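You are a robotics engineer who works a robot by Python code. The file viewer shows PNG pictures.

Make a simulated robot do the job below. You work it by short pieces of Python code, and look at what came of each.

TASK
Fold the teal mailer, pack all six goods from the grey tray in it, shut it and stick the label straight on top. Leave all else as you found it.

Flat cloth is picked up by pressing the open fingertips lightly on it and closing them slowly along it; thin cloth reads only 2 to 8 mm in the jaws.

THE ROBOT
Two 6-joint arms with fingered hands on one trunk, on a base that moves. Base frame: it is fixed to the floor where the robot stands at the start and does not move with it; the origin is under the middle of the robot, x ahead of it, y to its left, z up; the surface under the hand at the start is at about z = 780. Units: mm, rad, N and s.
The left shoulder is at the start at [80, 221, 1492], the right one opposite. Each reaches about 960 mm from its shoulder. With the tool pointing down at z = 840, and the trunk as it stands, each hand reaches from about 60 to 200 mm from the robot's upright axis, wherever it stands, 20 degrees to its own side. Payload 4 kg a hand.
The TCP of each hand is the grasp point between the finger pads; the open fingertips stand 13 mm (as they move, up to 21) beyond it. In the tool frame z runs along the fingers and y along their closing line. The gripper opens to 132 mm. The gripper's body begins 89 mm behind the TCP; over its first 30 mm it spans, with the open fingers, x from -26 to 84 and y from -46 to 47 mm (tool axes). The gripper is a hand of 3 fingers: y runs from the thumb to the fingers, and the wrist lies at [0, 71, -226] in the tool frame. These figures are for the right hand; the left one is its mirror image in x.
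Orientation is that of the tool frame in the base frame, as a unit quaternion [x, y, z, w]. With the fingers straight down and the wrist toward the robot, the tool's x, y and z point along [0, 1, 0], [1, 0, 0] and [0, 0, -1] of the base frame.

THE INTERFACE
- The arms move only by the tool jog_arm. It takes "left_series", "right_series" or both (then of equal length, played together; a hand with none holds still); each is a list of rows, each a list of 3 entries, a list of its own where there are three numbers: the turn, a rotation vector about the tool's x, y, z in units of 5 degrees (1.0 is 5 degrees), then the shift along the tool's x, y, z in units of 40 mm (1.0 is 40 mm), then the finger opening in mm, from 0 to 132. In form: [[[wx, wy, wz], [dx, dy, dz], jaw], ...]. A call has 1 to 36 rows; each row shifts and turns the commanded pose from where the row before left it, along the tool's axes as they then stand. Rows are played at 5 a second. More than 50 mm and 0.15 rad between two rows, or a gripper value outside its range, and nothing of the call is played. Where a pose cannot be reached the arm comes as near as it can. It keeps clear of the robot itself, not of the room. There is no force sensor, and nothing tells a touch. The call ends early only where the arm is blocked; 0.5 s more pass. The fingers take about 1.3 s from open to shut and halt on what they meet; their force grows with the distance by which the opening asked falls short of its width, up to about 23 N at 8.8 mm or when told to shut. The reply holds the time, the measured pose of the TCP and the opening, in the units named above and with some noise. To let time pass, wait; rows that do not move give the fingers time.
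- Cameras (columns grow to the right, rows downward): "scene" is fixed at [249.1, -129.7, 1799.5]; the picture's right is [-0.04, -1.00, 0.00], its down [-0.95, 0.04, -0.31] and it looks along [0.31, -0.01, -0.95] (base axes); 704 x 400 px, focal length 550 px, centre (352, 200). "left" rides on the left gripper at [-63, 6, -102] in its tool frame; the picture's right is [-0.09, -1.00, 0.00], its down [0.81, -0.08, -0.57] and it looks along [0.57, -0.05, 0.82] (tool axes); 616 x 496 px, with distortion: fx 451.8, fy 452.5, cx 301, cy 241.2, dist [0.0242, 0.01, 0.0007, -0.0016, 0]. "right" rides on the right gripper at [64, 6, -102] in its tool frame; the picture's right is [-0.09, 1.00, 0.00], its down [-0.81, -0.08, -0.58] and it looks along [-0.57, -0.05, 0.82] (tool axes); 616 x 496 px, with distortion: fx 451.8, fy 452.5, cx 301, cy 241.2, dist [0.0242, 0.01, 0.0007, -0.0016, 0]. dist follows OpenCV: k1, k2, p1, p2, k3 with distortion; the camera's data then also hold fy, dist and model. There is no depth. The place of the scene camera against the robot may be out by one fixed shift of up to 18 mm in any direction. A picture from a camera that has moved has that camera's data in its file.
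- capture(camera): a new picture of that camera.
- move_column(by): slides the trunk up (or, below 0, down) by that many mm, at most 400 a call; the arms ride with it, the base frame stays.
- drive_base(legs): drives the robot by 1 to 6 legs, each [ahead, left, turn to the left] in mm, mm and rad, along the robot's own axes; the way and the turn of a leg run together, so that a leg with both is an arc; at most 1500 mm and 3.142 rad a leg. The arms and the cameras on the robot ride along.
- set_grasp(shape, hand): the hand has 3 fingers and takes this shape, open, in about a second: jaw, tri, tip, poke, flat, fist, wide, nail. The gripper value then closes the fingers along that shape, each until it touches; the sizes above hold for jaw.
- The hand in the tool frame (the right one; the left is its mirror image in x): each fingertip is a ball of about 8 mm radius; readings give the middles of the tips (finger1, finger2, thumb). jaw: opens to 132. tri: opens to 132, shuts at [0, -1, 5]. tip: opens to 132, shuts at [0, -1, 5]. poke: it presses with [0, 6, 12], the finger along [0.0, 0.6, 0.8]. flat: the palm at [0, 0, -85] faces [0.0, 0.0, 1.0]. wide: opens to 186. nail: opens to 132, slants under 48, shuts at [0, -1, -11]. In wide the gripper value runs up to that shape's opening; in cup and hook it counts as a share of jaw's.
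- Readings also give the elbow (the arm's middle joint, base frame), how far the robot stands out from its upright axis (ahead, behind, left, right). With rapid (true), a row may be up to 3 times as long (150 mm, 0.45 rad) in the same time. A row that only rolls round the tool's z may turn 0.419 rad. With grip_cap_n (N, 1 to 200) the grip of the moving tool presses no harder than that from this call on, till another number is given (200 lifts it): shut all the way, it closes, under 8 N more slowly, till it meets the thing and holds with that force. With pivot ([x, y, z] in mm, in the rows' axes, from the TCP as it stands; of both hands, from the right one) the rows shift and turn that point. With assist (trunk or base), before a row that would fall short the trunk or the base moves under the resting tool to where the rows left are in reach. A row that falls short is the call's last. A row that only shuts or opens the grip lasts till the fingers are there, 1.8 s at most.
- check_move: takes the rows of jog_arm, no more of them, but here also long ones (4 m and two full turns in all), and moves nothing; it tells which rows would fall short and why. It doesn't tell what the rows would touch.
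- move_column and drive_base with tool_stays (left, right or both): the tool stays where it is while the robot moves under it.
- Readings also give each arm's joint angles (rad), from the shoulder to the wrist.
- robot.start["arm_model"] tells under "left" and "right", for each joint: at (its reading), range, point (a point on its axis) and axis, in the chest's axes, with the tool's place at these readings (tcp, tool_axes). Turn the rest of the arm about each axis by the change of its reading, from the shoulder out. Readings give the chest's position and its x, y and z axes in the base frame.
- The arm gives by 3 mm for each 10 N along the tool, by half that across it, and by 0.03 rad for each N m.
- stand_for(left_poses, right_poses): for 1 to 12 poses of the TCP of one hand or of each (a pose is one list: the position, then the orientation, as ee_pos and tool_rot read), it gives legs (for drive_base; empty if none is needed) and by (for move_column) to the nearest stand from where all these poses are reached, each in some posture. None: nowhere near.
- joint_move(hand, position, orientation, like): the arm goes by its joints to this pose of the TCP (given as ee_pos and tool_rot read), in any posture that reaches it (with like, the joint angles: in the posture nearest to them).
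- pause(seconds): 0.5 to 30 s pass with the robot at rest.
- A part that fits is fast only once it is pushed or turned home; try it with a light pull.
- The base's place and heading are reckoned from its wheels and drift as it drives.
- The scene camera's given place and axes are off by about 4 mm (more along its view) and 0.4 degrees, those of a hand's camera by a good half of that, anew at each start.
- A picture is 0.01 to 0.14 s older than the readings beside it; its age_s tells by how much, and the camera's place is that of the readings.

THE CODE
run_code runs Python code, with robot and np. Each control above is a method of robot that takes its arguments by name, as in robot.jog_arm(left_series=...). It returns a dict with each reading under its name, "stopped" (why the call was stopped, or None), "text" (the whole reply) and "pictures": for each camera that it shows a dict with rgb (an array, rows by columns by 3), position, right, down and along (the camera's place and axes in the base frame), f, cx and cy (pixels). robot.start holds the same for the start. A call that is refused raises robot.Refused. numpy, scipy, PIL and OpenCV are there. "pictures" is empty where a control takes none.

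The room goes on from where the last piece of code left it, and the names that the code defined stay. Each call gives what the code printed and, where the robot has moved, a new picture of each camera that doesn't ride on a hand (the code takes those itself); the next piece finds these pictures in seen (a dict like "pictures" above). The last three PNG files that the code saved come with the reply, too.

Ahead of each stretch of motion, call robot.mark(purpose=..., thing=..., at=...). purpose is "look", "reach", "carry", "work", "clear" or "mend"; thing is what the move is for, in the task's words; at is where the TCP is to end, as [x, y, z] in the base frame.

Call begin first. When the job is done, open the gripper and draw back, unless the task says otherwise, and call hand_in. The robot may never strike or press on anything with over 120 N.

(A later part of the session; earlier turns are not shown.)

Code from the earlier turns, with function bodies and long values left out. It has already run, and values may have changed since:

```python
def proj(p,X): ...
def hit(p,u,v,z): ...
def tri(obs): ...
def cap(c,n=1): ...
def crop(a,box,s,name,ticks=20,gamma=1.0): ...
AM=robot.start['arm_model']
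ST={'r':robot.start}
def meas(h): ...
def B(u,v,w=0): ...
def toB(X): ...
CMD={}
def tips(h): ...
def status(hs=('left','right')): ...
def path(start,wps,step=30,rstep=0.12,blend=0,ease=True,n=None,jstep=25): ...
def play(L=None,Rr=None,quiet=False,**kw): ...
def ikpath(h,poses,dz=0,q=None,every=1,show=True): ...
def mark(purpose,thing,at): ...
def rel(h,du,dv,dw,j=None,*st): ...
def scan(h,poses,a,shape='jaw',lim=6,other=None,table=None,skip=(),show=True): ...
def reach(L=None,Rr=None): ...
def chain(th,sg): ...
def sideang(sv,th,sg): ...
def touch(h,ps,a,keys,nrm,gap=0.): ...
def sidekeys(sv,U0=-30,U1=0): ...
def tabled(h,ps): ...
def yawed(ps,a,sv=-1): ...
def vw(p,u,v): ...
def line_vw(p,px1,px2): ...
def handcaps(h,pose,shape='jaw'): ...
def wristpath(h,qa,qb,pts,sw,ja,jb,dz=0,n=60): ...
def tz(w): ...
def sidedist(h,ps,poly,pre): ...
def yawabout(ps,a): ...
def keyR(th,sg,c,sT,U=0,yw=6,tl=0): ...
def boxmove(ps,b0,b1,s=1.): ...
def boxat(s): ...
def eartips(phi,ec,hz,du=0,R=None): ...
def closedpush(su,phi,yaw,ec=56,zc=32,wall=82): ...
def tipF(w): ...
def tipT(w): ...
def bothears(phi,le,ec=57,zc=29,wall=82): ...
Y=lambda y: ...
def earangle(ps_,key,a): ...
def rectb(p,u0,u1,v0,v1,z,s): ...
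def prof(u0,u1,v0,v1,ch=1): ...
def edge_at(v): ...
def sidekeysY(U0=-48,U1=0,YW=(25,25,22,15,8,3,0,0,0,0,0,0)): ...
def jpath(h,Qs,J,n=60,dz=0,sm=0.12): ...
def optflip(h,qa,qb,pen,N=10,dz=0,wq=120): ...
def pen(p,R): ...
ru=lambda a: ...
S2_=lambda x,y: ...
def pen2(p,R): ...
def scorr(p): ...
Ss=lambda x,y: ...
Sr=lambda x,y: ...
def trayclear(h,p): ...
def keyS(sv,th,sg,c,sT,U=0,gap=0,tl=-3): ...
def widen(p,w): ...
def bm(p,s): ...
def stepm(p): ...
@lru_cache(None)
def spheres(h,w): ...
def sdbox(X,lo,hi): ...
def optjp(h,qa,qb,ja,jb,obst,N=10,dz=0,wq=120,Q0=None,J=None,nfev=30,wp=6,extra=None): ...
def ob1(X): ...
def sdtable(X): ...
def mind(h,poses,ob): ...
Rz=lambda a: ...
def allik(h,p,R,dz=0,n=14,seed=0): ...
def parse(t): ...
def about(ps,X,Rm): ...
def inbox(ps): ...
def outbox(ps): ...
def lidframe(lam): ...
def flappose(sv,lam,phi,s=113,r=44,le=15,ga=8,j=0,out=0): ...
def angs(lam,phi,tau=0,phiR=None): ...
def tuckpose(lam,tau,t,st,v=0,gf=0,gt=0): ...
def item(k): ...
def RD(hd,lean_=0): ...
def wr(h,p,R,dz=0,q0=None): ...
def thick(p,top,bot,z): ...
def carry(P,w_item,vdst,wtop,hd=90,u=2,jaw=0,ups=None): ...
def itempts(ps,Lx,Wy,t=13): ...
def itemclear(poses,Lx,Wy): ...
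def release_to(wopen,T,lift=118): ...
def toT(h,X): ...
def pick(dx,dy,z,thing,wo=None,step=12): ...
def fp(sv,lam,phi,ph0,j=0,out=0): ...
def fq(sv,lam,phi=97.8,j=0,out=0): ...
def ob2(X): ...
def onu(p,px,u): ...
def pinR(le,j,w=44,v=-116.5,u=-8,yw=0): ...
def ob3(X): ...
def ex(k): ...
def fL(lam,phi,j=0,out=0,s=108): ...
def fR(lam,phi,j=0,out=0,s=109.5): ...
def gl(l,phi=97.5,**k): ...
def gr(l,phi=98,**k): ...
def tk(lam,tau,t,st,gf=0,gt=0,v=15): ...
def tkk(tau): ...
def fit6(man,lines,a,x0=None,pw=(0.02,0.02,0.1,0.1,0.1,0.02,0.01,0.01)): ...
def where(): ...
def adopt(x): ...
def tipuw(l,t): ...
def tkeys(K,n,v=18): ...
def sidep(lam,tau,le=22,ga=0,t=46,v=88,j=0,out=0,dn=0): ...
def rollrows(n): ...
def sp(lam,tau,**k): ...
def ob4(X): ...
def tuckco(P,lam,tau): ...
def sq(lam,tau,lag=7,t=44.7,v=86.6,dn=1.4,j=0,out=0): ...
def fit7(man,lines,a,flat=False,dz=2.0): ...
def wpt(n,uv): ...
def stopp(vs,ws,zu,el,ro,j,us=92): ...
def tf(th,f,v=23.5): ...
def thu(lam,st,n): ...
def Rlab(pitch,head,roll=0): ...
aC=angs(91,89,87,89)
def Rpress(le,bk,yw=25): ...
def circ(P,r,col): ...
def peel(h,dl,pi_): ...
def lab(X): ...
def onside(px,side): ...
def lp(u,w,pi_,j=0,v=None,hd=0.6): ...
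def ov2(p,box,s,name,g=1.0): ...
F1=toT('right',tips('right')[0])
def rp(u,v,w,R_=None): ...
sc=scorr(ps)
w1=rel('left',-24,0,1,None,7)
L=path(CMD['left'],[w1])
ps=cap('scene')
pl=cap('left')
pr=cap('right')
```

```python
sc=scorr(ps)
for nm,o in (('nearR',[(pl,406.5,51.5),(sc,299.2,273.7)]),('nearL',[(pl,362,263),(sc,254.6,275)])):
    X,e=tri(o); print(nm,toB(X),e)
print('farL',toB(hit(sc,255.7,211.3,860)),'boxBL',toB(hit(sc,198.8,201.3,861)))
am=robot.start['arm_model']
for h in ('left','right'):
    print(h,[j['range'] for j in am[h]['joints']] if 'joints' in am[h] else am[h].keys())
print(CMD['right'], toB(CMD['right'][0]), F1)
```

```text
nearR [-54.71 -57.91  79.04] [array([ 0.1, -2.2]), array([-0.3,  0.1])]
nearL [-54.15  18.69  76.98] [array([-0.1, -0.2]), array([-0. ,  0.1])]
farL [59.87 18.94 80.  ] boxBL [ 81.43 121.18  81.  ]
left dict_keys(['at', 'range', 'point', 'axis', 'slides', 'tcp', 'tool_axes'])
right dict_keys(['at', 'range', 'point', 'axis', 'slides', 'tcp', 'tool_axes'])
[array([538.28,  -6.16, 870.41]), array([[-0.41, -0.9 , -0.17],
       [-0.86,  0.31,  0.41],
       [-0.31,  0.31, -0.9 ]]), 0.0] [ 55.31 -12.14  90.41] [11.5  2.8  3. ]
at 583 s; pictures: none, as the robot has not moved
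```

```python
print(np.round(AM['right']['range'],2)); print(np.round(AM['left']['range'],2))
for yw in (0,25,90):
    R_=Rpress(0,0,yw)
    P=[[B(u,v,w),R_,6] for u in (45,-45) for v in (-39,0) for w in (85,110)]
    print(yw); ikpath('right',P)
def camfor(h,p,R):
    c=dict(pl if h=='left' else pr); p0,R0=meas(h)
    c['position']=p+R@(R0.T@(np.array(c['position'])-p0))
    for k in ('right','down','along'): c[k]=R@(R0.T@np.array(c[k]))
    return c
LC=np.array([B(60,19,80),B(60,-58,80),B(-54.5,-58,78),B(-54.5,19,78)])
for (u,v,w,pi_,hd) in [(-160,40,170,36,-35),(-150,80,180,36,-45),(-130,120,180,36,-55),(-140,60,150,30,-45),(-120,140,200,40,-60)]:
    P=[B(u,v,w),Rlab(pi_,hd),90]
    print((u,v,w,pi_,hd)); ikpath('left',path(CMD['left'],[P])); print(np.round(proj(camfor('left',P[0],P[1]),LC)).tolist())
```

```text
[[-1.87  1.87]
 [-1.15  2.16]
 [ 0.    0.  ]
 [ 0.03  2.57]
 [-2.86  2.86]
 [-2.01  2.01]
 [-3.    3.  ]]
[[-1.87  1.87]
 [-1.15  2.16]
 [ 0.    0.  ]
 [ 0.03  2.57]
 [-2.86  2.86]
 [-2.01  2.01]
 [-3.    3.  ]]
0
right ik err max 0.0 at 2 min [-0.67 -0.04  0.    1.75 -0.42 -1.5  -2.71] max [-0.46  0.22  0.    2.1  -0.3  -1.34 -2.52] end [-0.67  0.04  0.    2.03 -0.42 -1.5  -2.55]
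25
right ik err max 0.0 at 2 min [-0.72  0.01  0.    1.67 -0.64 -1.71 -2.31] max [-0.52  0.28  0.    2.03 -0.56 -1.52 -2.14] end [-0.72  0.1   0.    1.96 -0.64 -1.71 -2.18]
90
right ik err max 70.0 at 7 min [-0.67  0.07  0.    1.4  -0.72 -2.01 -1.41] max [-0.51  0.41  0.    1.92 -0.65 -2.01 -1.24] end [-0.67  0.12  0.    1.85 -0.67 -2.01 -1.29]
(-160, 40, 170, 36, -35)
left ik err max 7.6 at 6 min [-0.85 -0.54  0.    2.19 -0.18 -1.83 -0.01] max [-0.6  -0.19  0.    2.57  0.01 -1.78  0.74] end [-0.6  -0.54  0.    2.57  0.01 -1.78 -0.01]
[[235.0, 188.0], [207.0, 89.0], [286.0, 20.0], [322.0, 159.0]]
(-150, 80, 180, 36, -45)
left ik err max 13.3 at 7 min [-0.84 -0.51  0.    2.2  -0.17 -1.87 -0.57] max [-0.16 -0.19  0.    2.57  0.18 -1.8   0.72] end [-0.16 -0.5   0.    2.57  0.18 -1.87 -0.57]
[[247.0, 182.0], [214.0, 90.0], [280.0, -9.0], [326.0, 117.0]]
(-130, 120, 180, 36, -55)
left ik err max 0.7 at 8 min [-0.83 -0.45  0.    2.2  -0.17 -2.01 -0.97] max [ 0.12 -0.2   0.    2.54  0.24 -1.79  0.71] end [ 0.12 -0.4   0.    2.54  0.24 -2.01 -0.97]
[[247.0, 173.0], [209.0, 90.0], [258.0, -36.0], [314.0, 72.0]]
(-140, 60, 150, 30, -45)
left ik err max 0.0 at 6 min [-0.84 -0.59  0.    2.19 -0.18 -1.81 -0.51] max [-0.24 -0.2   0.    2.5   0.18 -1.6   0.73] end [-0.24 -0.59  0.    2.5   0.18 -1.61 -0.51]
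[[253.0, 211.0], [224.0, 113.0], [286.0, 16.0], [328.0, 155.0]]
(-120, 140, 200, 40, -60)
left ik err max 24.5 at 9 min [-0.83 -0.37  0.    2.19 -0.17 -2.01 -1.1 ] max [ 0.18 -0.19  0.    2.55  0.21 -1.83  0.71] end [ 0.18 -0.37  0.    2.55  0.21 -2.01 -1.1 ]
[[247.0, 163.0], [202.0, 89.0], [247.0, -44.0], [309.0, 48.0]]
at 583 s; pictures: none, as the robot has not moved
```

```python
PL=[B(-118,115,165),Rlab(30,-50),80]
Lp=path(CMD['left'],[rel('left',-22,12,22,20),PL],step=32,blend=0.8)
print(len(Lp)); ikpath('left',Lp); print(reach(Lp,None)); print(np.round(proj(camfor('left',PL[0],PL[1]),LC)).tolist())
scan('left',Lp,aC,'wide',25,('right',[CMD['right']],'jaw'))
RV=Rpress(0,0,0)
for u in (45,-45):
    for v in (-39,0):
        scan('right',[[B(u,v,95),RV,6]],aC,'jaw',40,('left',[PL],'wide'))
```

```text
10
left ik err max 0.0 at 8 min [-0.87 -0.51  0.    2.2  -0.19 -1.87 -0.91] max [ 0.14 -0.18  0.    2.5   0.3  -1.69  0.8 ] end [ 0.14 -0.47  0.    2.48  0.3  -1.81 -0.91]
True
[[263.0, 151.0], [231.0, 58.0], [290.0, -79.0], [338.0, 50.0]]
left near: [(21.9, 0, 'thd', 'F'), (24.4, 0, 'thd', 'lid'), (24.4, 0, 'thd', 'tuck')]
right near: [(2.4, 0, 'thd', 'lid'), (3.0, 0, 'f1d', 'lid'), (3.0, 0, 'f2d', 'lid'), (16.9, 0, 'thd', 'B'), (18.6, 0, 'f1m', 'lid'), (18.6, 0, 'f2m', 'lid'), (18.7, 0, 'thm', 'lid'), (22.1, 0, 'thm', 'B')]
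right near: [(2.4, 0, 'thd', 'lid'), (3.0, 0, 'f1d', 'lid'), (3.0, 0, 'f2d', 'lid'), (16.9, 0, 'thd', 'B'), (18.6, 0, 'f1m', 'lid'), (18.6, 0, 'f2m', 'lid'), (18.7, 0, 'thm', 'lid'), (22.1, 0, 'thm', 'B')]
right near: [(4.0, 0, 'thd', 'lid'), (4.6, 0, 'f1d', 'lid'), (4.6, 0, 'f2d', 'lid'), (13.9, 0, 'f1d', 'tuck'), (13.9, 0, 'f2d', 'tuck'), (19.2, 0, 'f1d', 'F'), (19.2, 0, 'f2d', 'F'), (20.2, 0, 'f1m', 'lid')]
right near: [(4.0, 0, 'thd', 'lid'), (4.6, 0, 'f1d', 'lid'), (4.6, 0, 'f2d', 'lid'), (13.9, 0, 'f1d', 'tuck'), (13.9, 0, 'f2d', 'tuck'), (19.2, 0, 'f1d', 'F'), (19.2, 0, 'f2d', 'F'), (20.2, 0, 'f1m', 'lid')]
at 583 s; pictures: scene
```

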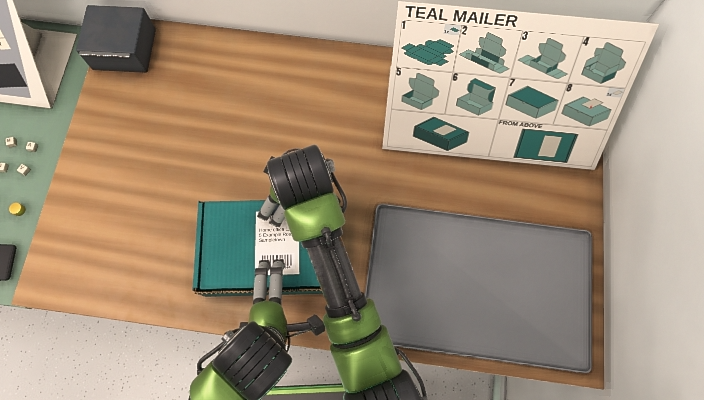

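```python
PL=[B(-108,125,185),Rlab(30,-15),80]
Lp=path(CMD['left'],[rel('left',-20,12,24,20),PL],step=32,blend=0.8)
VA,VB=-38.6,-0.6
PR=[B(43,VA,108),RV,3]
Rq=path(CMD['right'],[rel('right',0,0,13,0,10),PR],step=25,blend=0.5,n=len(Lp))
print(len(Lp),len(Rq)); ikpath('left',Lp); ikpath('right',Rq); ok=reach(Lp,Rq); print(ok)
scan('left',Lp,aC,'wide',25,('right',Rq,'jaw')); scan('right',Rq,aC,'jaw',12)
for q in Rq: print(np.round(toB(q[0]+q[1]@F1),1),np.round(toB(q[0]+q[1]@np.array([-12,8,5])),1),round(q[2],1))
if ok:
    mark('reach','label',PR[0]); play(Lp,Rq)
    ps=cap('scene'); pr=cap('right')
    crop(pr,(0,0,616,496),2,'r.png'); crop(ps,(180,160,380,320),6,'s.png')
```

```text
7 7
left ik err max 10.9 at 6 min [-0.87 -0.57  0.    2.2  -0.19 -1.89  0.04] max [-0.3  -0.17  0.    2.57 -0.01 -1.64  0.8 ] end [-0.3  -0.57  0.    2.57 -0.01 -1.64  0.04]
right ik err max 0.0 at 5 min [-0.47  0.17  0.    1.71 -0.3  -1.5  -2.71] max [-0.32  0.25  0.    1.86 -0.03 -1.4  -2.32] end [-0.47  0.17  0.    1.86 -0.3  -1.4  -2.71]
left hand would fall short: row 6, 7 (row 6: joint 3 at its end (1 is at the shoulder); short by 14.0 mm and 0.035 rad; the last pose is in reach with the trunk moved by 50.0 mm; with assist the robot looks for a place from which the rows are in reach)
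False
left near: [(22.6, 0, 'thd', 'F'), (24.8, 0, 'thd', 'lid'), (24.8, 0, 'thd', 'tuck')]
right near: [(0.6, 0, 'thd', 'lid'), (2.7, 0, 'f1d', 'lid'), (10.1, 0, 'f2d', 'lid'), (10.5, 0, 'thd', 'B'), (11.6, 0, 'thm', 'lid')]
[ 47.7 -20.   90.2] [52.   2.7 97.4] 0.0
[ 47.2 -21.8  97.9] [ 50.9   1.  104.7] 0.2
[ 45.6 -28.2  99.6] [ 47.3  -4.6 104.6] 0.8
[ 44.1 -34.6 101. ] [ 43.6 -10.7 104.2] 1.4
[ 42.5 -40.9 102.5] [ 40.1 -16.9 103.7] 2.1
[ 41.  -47.1 104.1] [ 36.6 -23.3 103.2] 2.7
[ 40.2 -50.1 105. ] [ 35.  -26.6 103. ] 3.0
at 583 s; pictures: scene
```

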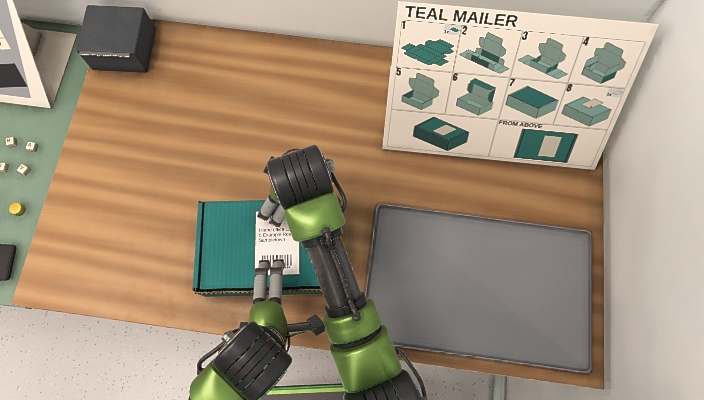

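```python
PL=[B(-70,200,175),Rlab(32,-12),80]
Lp=path(CMD['left'],[rel('left',-16,16,26,20),PL],step=34,blend=0.8)
Rq=path(CMD['right'],[rel('right',0,0,13,0,10),PR],step=25,blend=0.5,n=len(Lp))
print(len(Lp),len(Rq)); ikpath('left',Lp); ikpath('right',Rq); ok=reach(Lp,Rq); print(ok)
m=scan('left',Lp,aC,'wide',25,('right',Rq,'jaw'))
if ok and m>12:
    mark('reach','label',PR[0]); play(Lp,Rq)
    ps=cap('scene'); pr=cap('right')
    crop(pr,(0,0,616,496),2,'r.png'); crop(ps,(180,160,380,320),6,'s.png')
```

```text
9 9
left ik err max 0.0 at 7 min [-0.86 -0.46  0.    2.2  -0.19 -1.89 -0.28] max [ 0.11 -0.17  0.    2.52  0.1  -1.76  0.79] end [ 0.11 -0.45  0.    2.52  0.1  -1.77 -0.28]
right ik err max 0.0 at 8 min [-0.47  0.17  0.    1.7  -0.3  -1.5  -2.71] max [-0.32  0.25  0.    1.86 -0.03 -1.4  -2.32] end [-0.47  0.17  0.    1.86 -0.3  -1.4  -2.71]
True
left near: [(23.6, 0, 'thd', 'F')]
left B [-69.14 199.   174.9 ] err(B) [ 0.86 -1.   -0.1 ] rot err [ 0.18 -0.14 -0.24] w 81.2 wide q [ 0.1  -0.46  0.    2.53  0.09 -1.76 -0.28]
   tipsB [[-42.4, 181.2, 213.1], [-37.5, 203.2, 212.5], [-90.6, 203.5, 130.5]]
right B [ 43.5 -36.4 111.1] err(B) [0.5 2.2 3.1] rot err [ 0.16  0.   -0.44] w 2.1 jaw q [-0.47  0.16  0.    1.89 -0.3  -1.42 -2.71]
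   tipsB [[34.3, -47.8, 107.1], [34.4, -24.8, 106.4], [53.4, -37.1, 107.7]]
t 585.0 stopped None chest z 1356.7
at 585 s; pictures: scene, r.png, s.png
```

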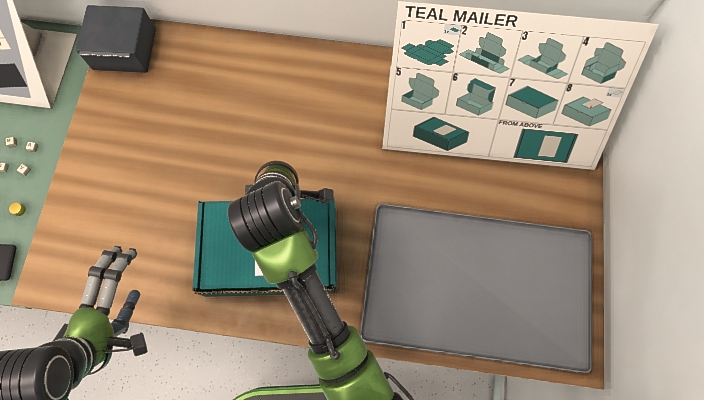

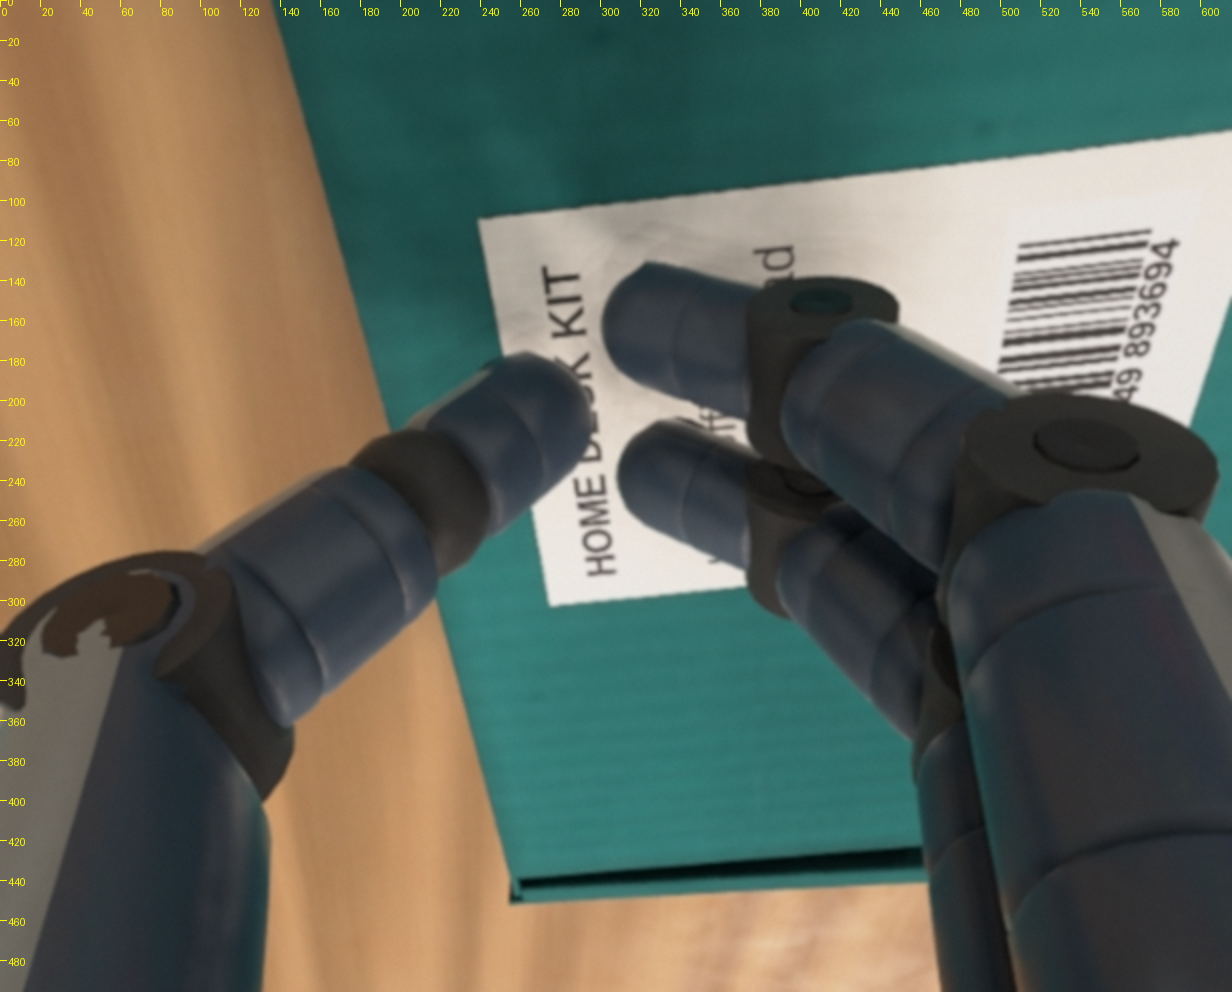

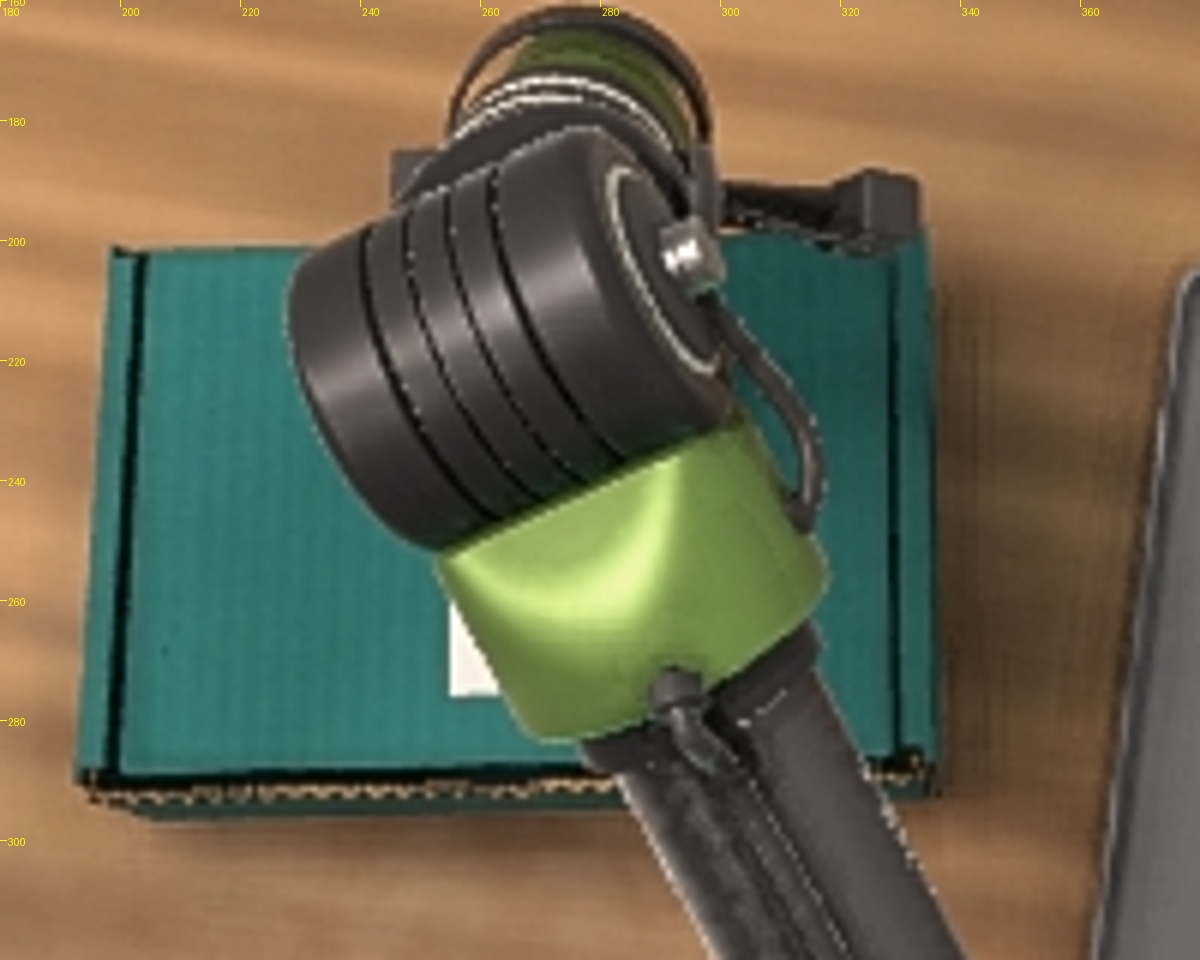

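```python
P1=[B(42.5,VA-1.5,91),RV,3,9]
Rq=path(CMD['right'],[P1]); print(len(Rq))
mark('work','label',P1[0]); play(None,Rq)
pr=cap('right'); crop(pr,(0,0,616,496),2,'r.png')
```

```text
3
right B [ 42.31 -37.81  94.3 ] err(B) [-0.19  2.29  3.3 ] rot err [ 0.24  0.08 -0.44] w 2.5 jaw q [-0.47  0.14  0.    1.86 -0.31 -1.38 -2.69]
   tipsB [[33.1, -49.2, 90.3], [33.2, -26.2, 89.7], [53.0, -38.0, 90.3]]
t 585.9 stopped None chest z 1356.7
at 586 s; pictures: scene, r.png
```

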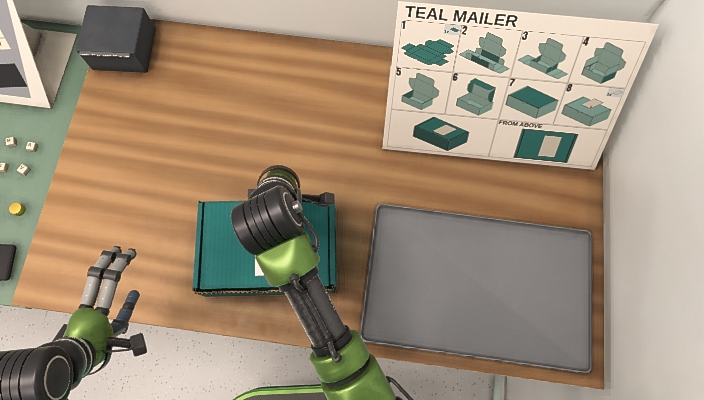

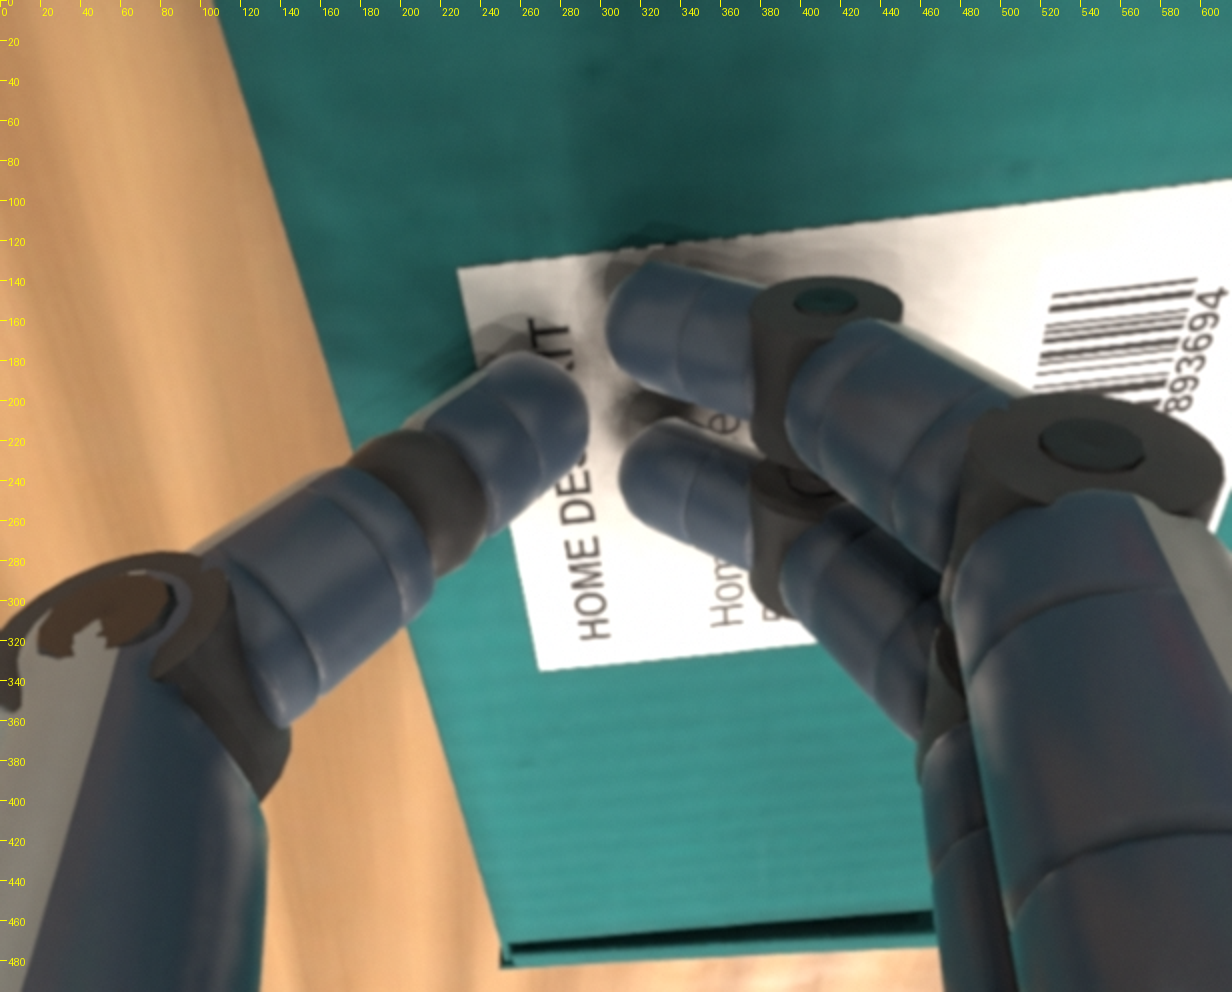

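```python
P1=[B(42.5,VA-1.5,86.3),RV,3]
mark('work','label',P1[0]); play(None,[P1])
pr=cap('right'); crop(pr,(0,0,616,496),2,'r.png')
```

```text
right B [ 42.32 -38.51  94.7 ] err(B) [-0.18  1.59  8.4 ] rot err [ 0.24 -0.24 -0.36] w 3.2 jaw q [-0.47  0.14  0.    1.86 -0.31 -1.36 -2.69]
   tipsB [[33.2, -49.9, 90.6], [33.2, -26.9, 90.0], [52.0, -39.0, 90.2]]
t 586.6 stopped None chest z 1356.4
at 587 s; pictures: scene, r.png
```

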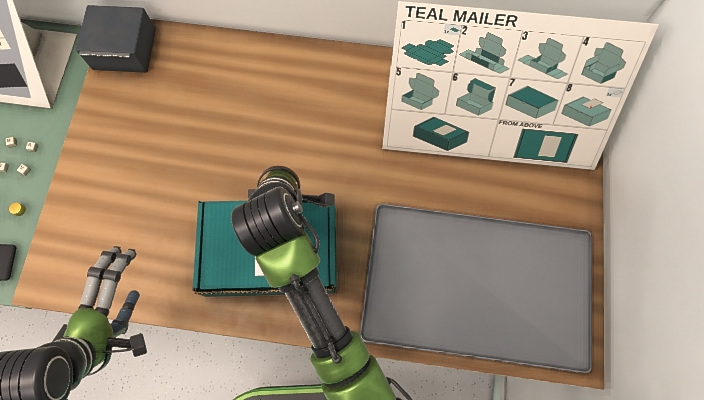

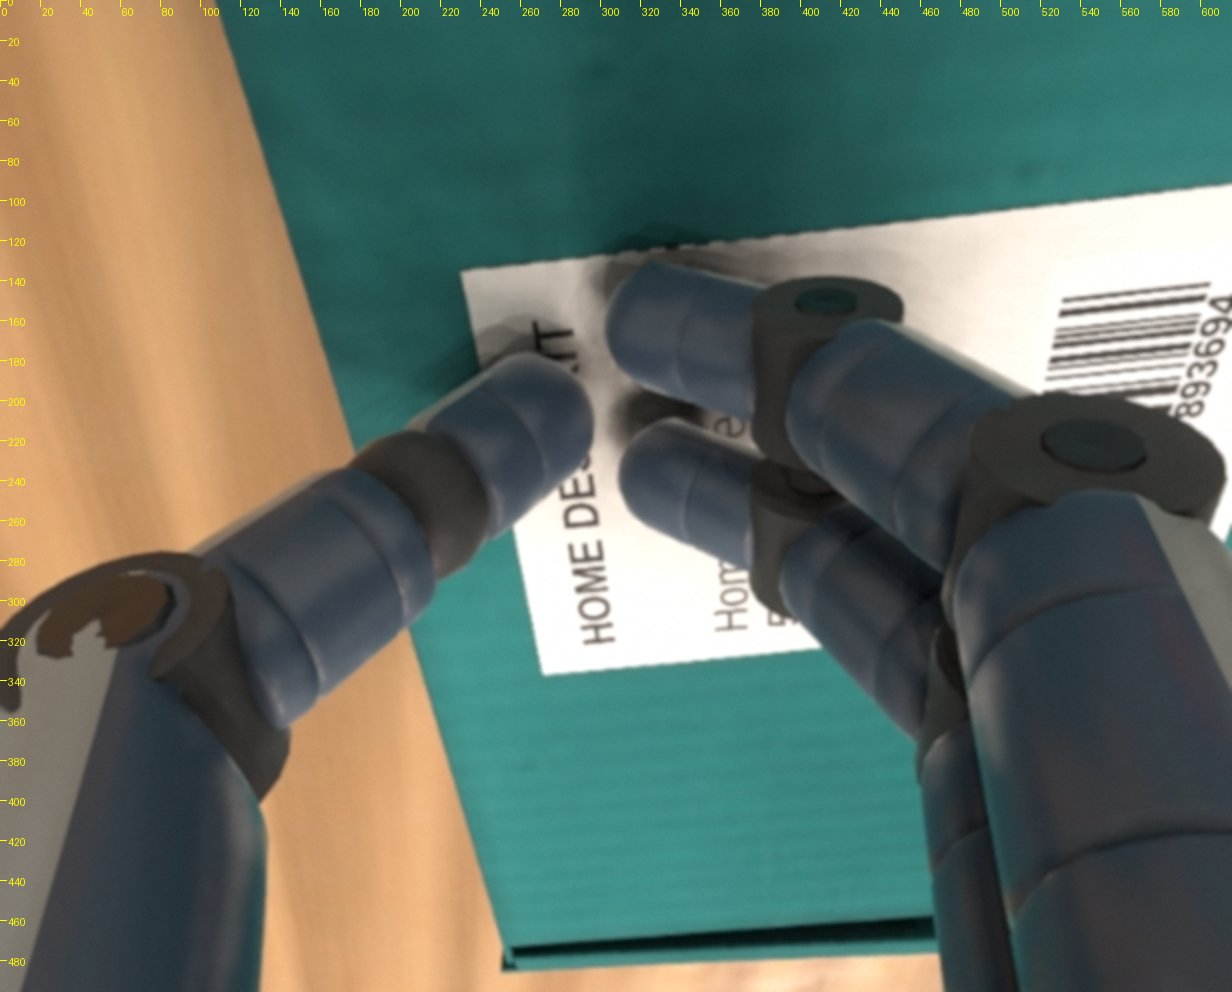

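```python
def pat(u,v,touch,dep=5):
    a=toB(CMD['right'][0]); top=101.5
    pts=[(a[0],a[1],top-3),(a[0]+.25*(u-a[0]),a[1]+.25*(v-a[1]),top+1),(a[0]+.8*(u-a[0]),a[1]+.8*(v-a[1]),top+1),(u,v,top-3),(u,v,touch+1),(u,v,touch-dep)]
    Rq=[[B(*p),RV,3] for p in pts]
    mark('work','label',Rq[-1][0]); play(None,Rq,quiet=True)
    m=toB(meas('right')[0]); print((u,v),'meas',m,'give',round(m[2]-(touch-dep)-3.1,1),'tips',np.round(toB(tips('right')),1).tolist())
    return m[2]-3.1
off=0
for u,v in [(33,VB-2),(-6,VB-2),(3,VA-2),(-36,VA-2),(-40,VB-2)]:
    t0=91.4-(42.5-u)*0.028
    t=pat(u,v,t0+off); off=float(np.clip(t-t0,-3,2))
ps=cap('scene'); pr=cap('right'); crop(pr,(0,0,616,496),2,'r.png'); crop(ps,(180,160,380,320),6,'s.png')
```

```text
(33, -2.6) meas [34.01 -0.9  94.2 ] give 5.0 tips [[24.8, -12.3, 90.1], [24.9, 10.7, 89.5], [42.5, -0.7, 90.8]]
(-6, -2.6) meas [-5.1   0.08 92.2 ] give 4.1 tips [[-14.3, -11.3, 88.1], [-15.5, 11.5, 87.4], [5.0, 0.8, 88.1]]
(3, -40.6) meas [  7.12 -38.59  93.5 ] give 6.0 tips [[-2.1, -50.0, 89.3], [-3.2, -27.2, 88.7], [17.3, -37.8, 89.4]]
(-36, -40.6) meas [-35.38 -39.15  92.8 ] give 5.4 tips [[-44.5, -50.5, 88.7], [-45.7, -27.7, 88.0], [-25.0, -38.6, 89.4]]
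(-40, -2.6) meas [-40.18  -1.9   92.9 ] give 5.2 tips [[-49.3, -13.3, 88.8], [-50.6, 9.5, 88.1], [-30.2, -2.7, 89.2]]
at 595 s; pictures: scene, r.png, s.png
```

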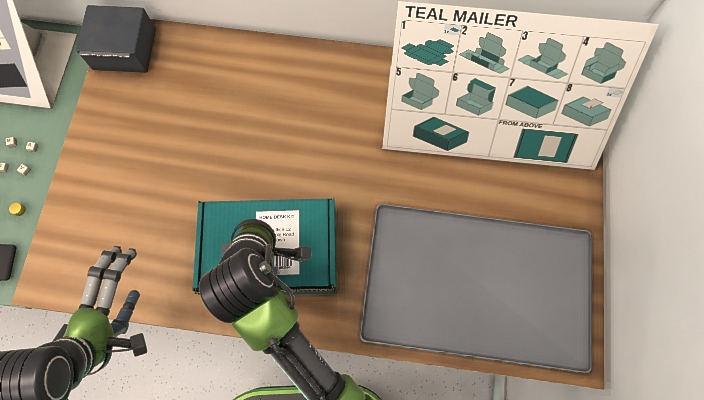

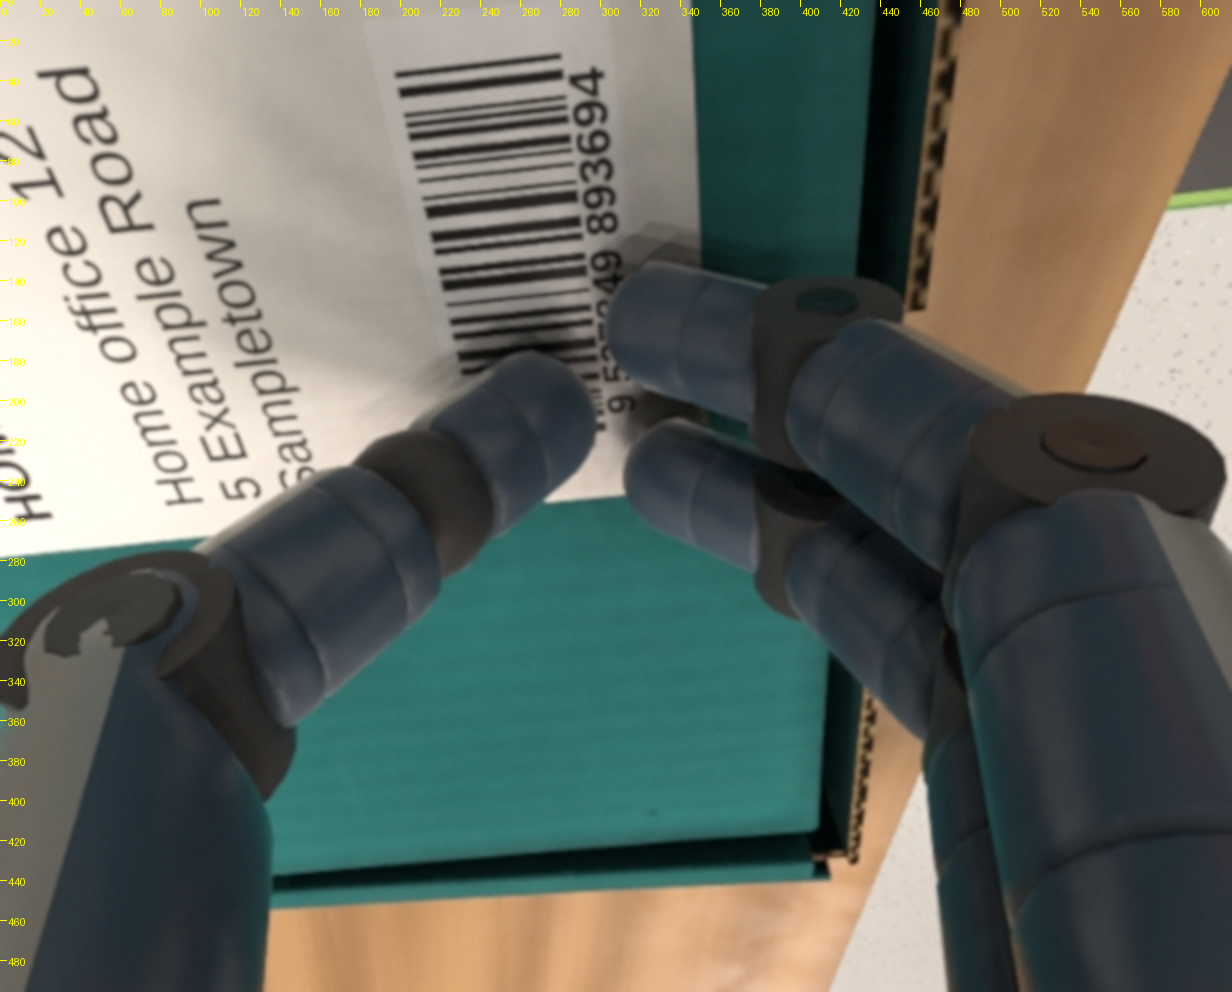

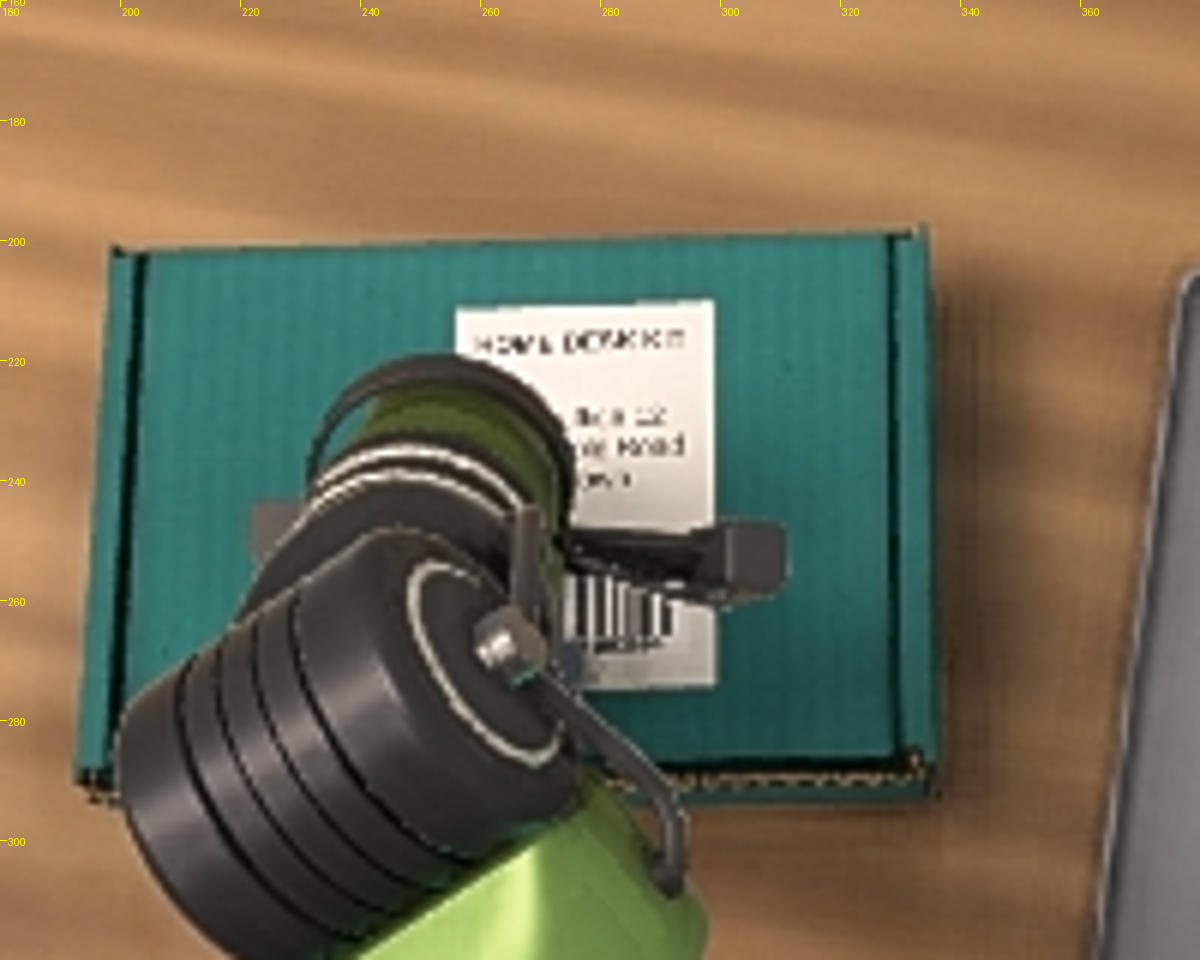

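```python
PR=[B(-25,-215,225),RV,90]
Rq=path(CMD['right'],[rel('right',0,0,36,3,16),PR],step=36,blend=0.8)
ikpath('right',Rq); ok=reach(None,Rq); print(len(Rq),ok)
for q in Rq[:5]: print(np.round(toB(q[0]),1),round(q[2]))
if ok:
    mark('clear','teal mailer',PR[0]); play(None,Rq)
    ps=cap('scene',4); pr=cap('right',2); pl=cap('left',2)
    crop(pr,(0,0,616,496),2,'r.png'); crop(ps,(180,180,360,310),7,'s.png'); crop(pl,(0,0,616,496),2,'l.png')
```

```text
right ik err max 22.3 at 9 min [-0.65  0.01  0.    1.99 -0.41 -1.76 -3.  ] max [-0.07  0.07  0.    2.39 -0.08 -1.45 -2.55] end [-0.07  0.07  0.    2.39 -0.08 -1.76 -3.  ]
right hand would fall short: row 9, 10 (row 9: joint 6 at its end (1 is at the shoulder); short by 25.0 mm and 0.0 rad; no clear posture reaches the last pose from here; it does with the base 0.0 mm ahead and 100.0 to the left; it does with the tool turned by [-0.192, -0.175, 0.0] rad about the base axes; with assist the robot looks for a place from which the rows are in reach)
10 False
[-40.   -2.6  92.4] 3
[-40.   -2.7 108.2] 3
[-39.2 -13.5 123.8] 6
[-37.3 -40.9 139.4] 19
[-35.1 -72.5 155. ] 32
at 595 s; pictures: scene
```

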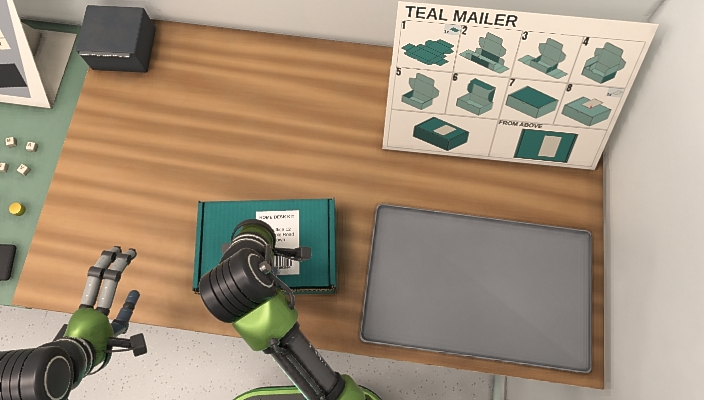

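```python
PR=[B(-20,-210,215),Rpress(12,0,15),90]
Rq=path(CMD['right'],[rel('right',0,0,36,3,16),PR],step=36,blend=0.8)
ikpath('right',Rq); ok=reach(None,Rq); print(len(Rq),ok)
if ok:
    mark('clear','teal mailer',PR[0]); play(None,Rq)
    ps=cap('scene',4); pr=cap('right',2); pl=cap('left',2)
    crop(pr,(0,0,616,496),2,'r.png'); crop(ps,(180,180,360,310),7,'s.png'); crop(pl,(0,0,616,496),2,'l.png')
```

```text
right ik err max 0.0 at 1 min [-0.65  0.    0.    1.99 -0.41 -1.76 -2.83] max [ 0.03  0.07  0.    2.36  0.01 -1.45 -2.55] end [ 0.03  0.07  0.    2.36  0.01 -1.76 -2.83]
10 True
right B [ -19.74 -209.99  220.2 ] err(B) [0.26 0.01 5.2 ] rot err [ 0.18 -0.1  -0.16] w 89.8 jaw q [ 0.04  0.06  0.    2.38  0.02 -1.77 -2.83]
   tipsB [[-73.8, -206.9, 213.7], [-68.3, -184.2, 220.2], [32.8, -223.6, 214.1]]
t 597.8 stopped None chest z 1356.7
at 598 s; pictures: scene, r.png, s.png, l.png
```

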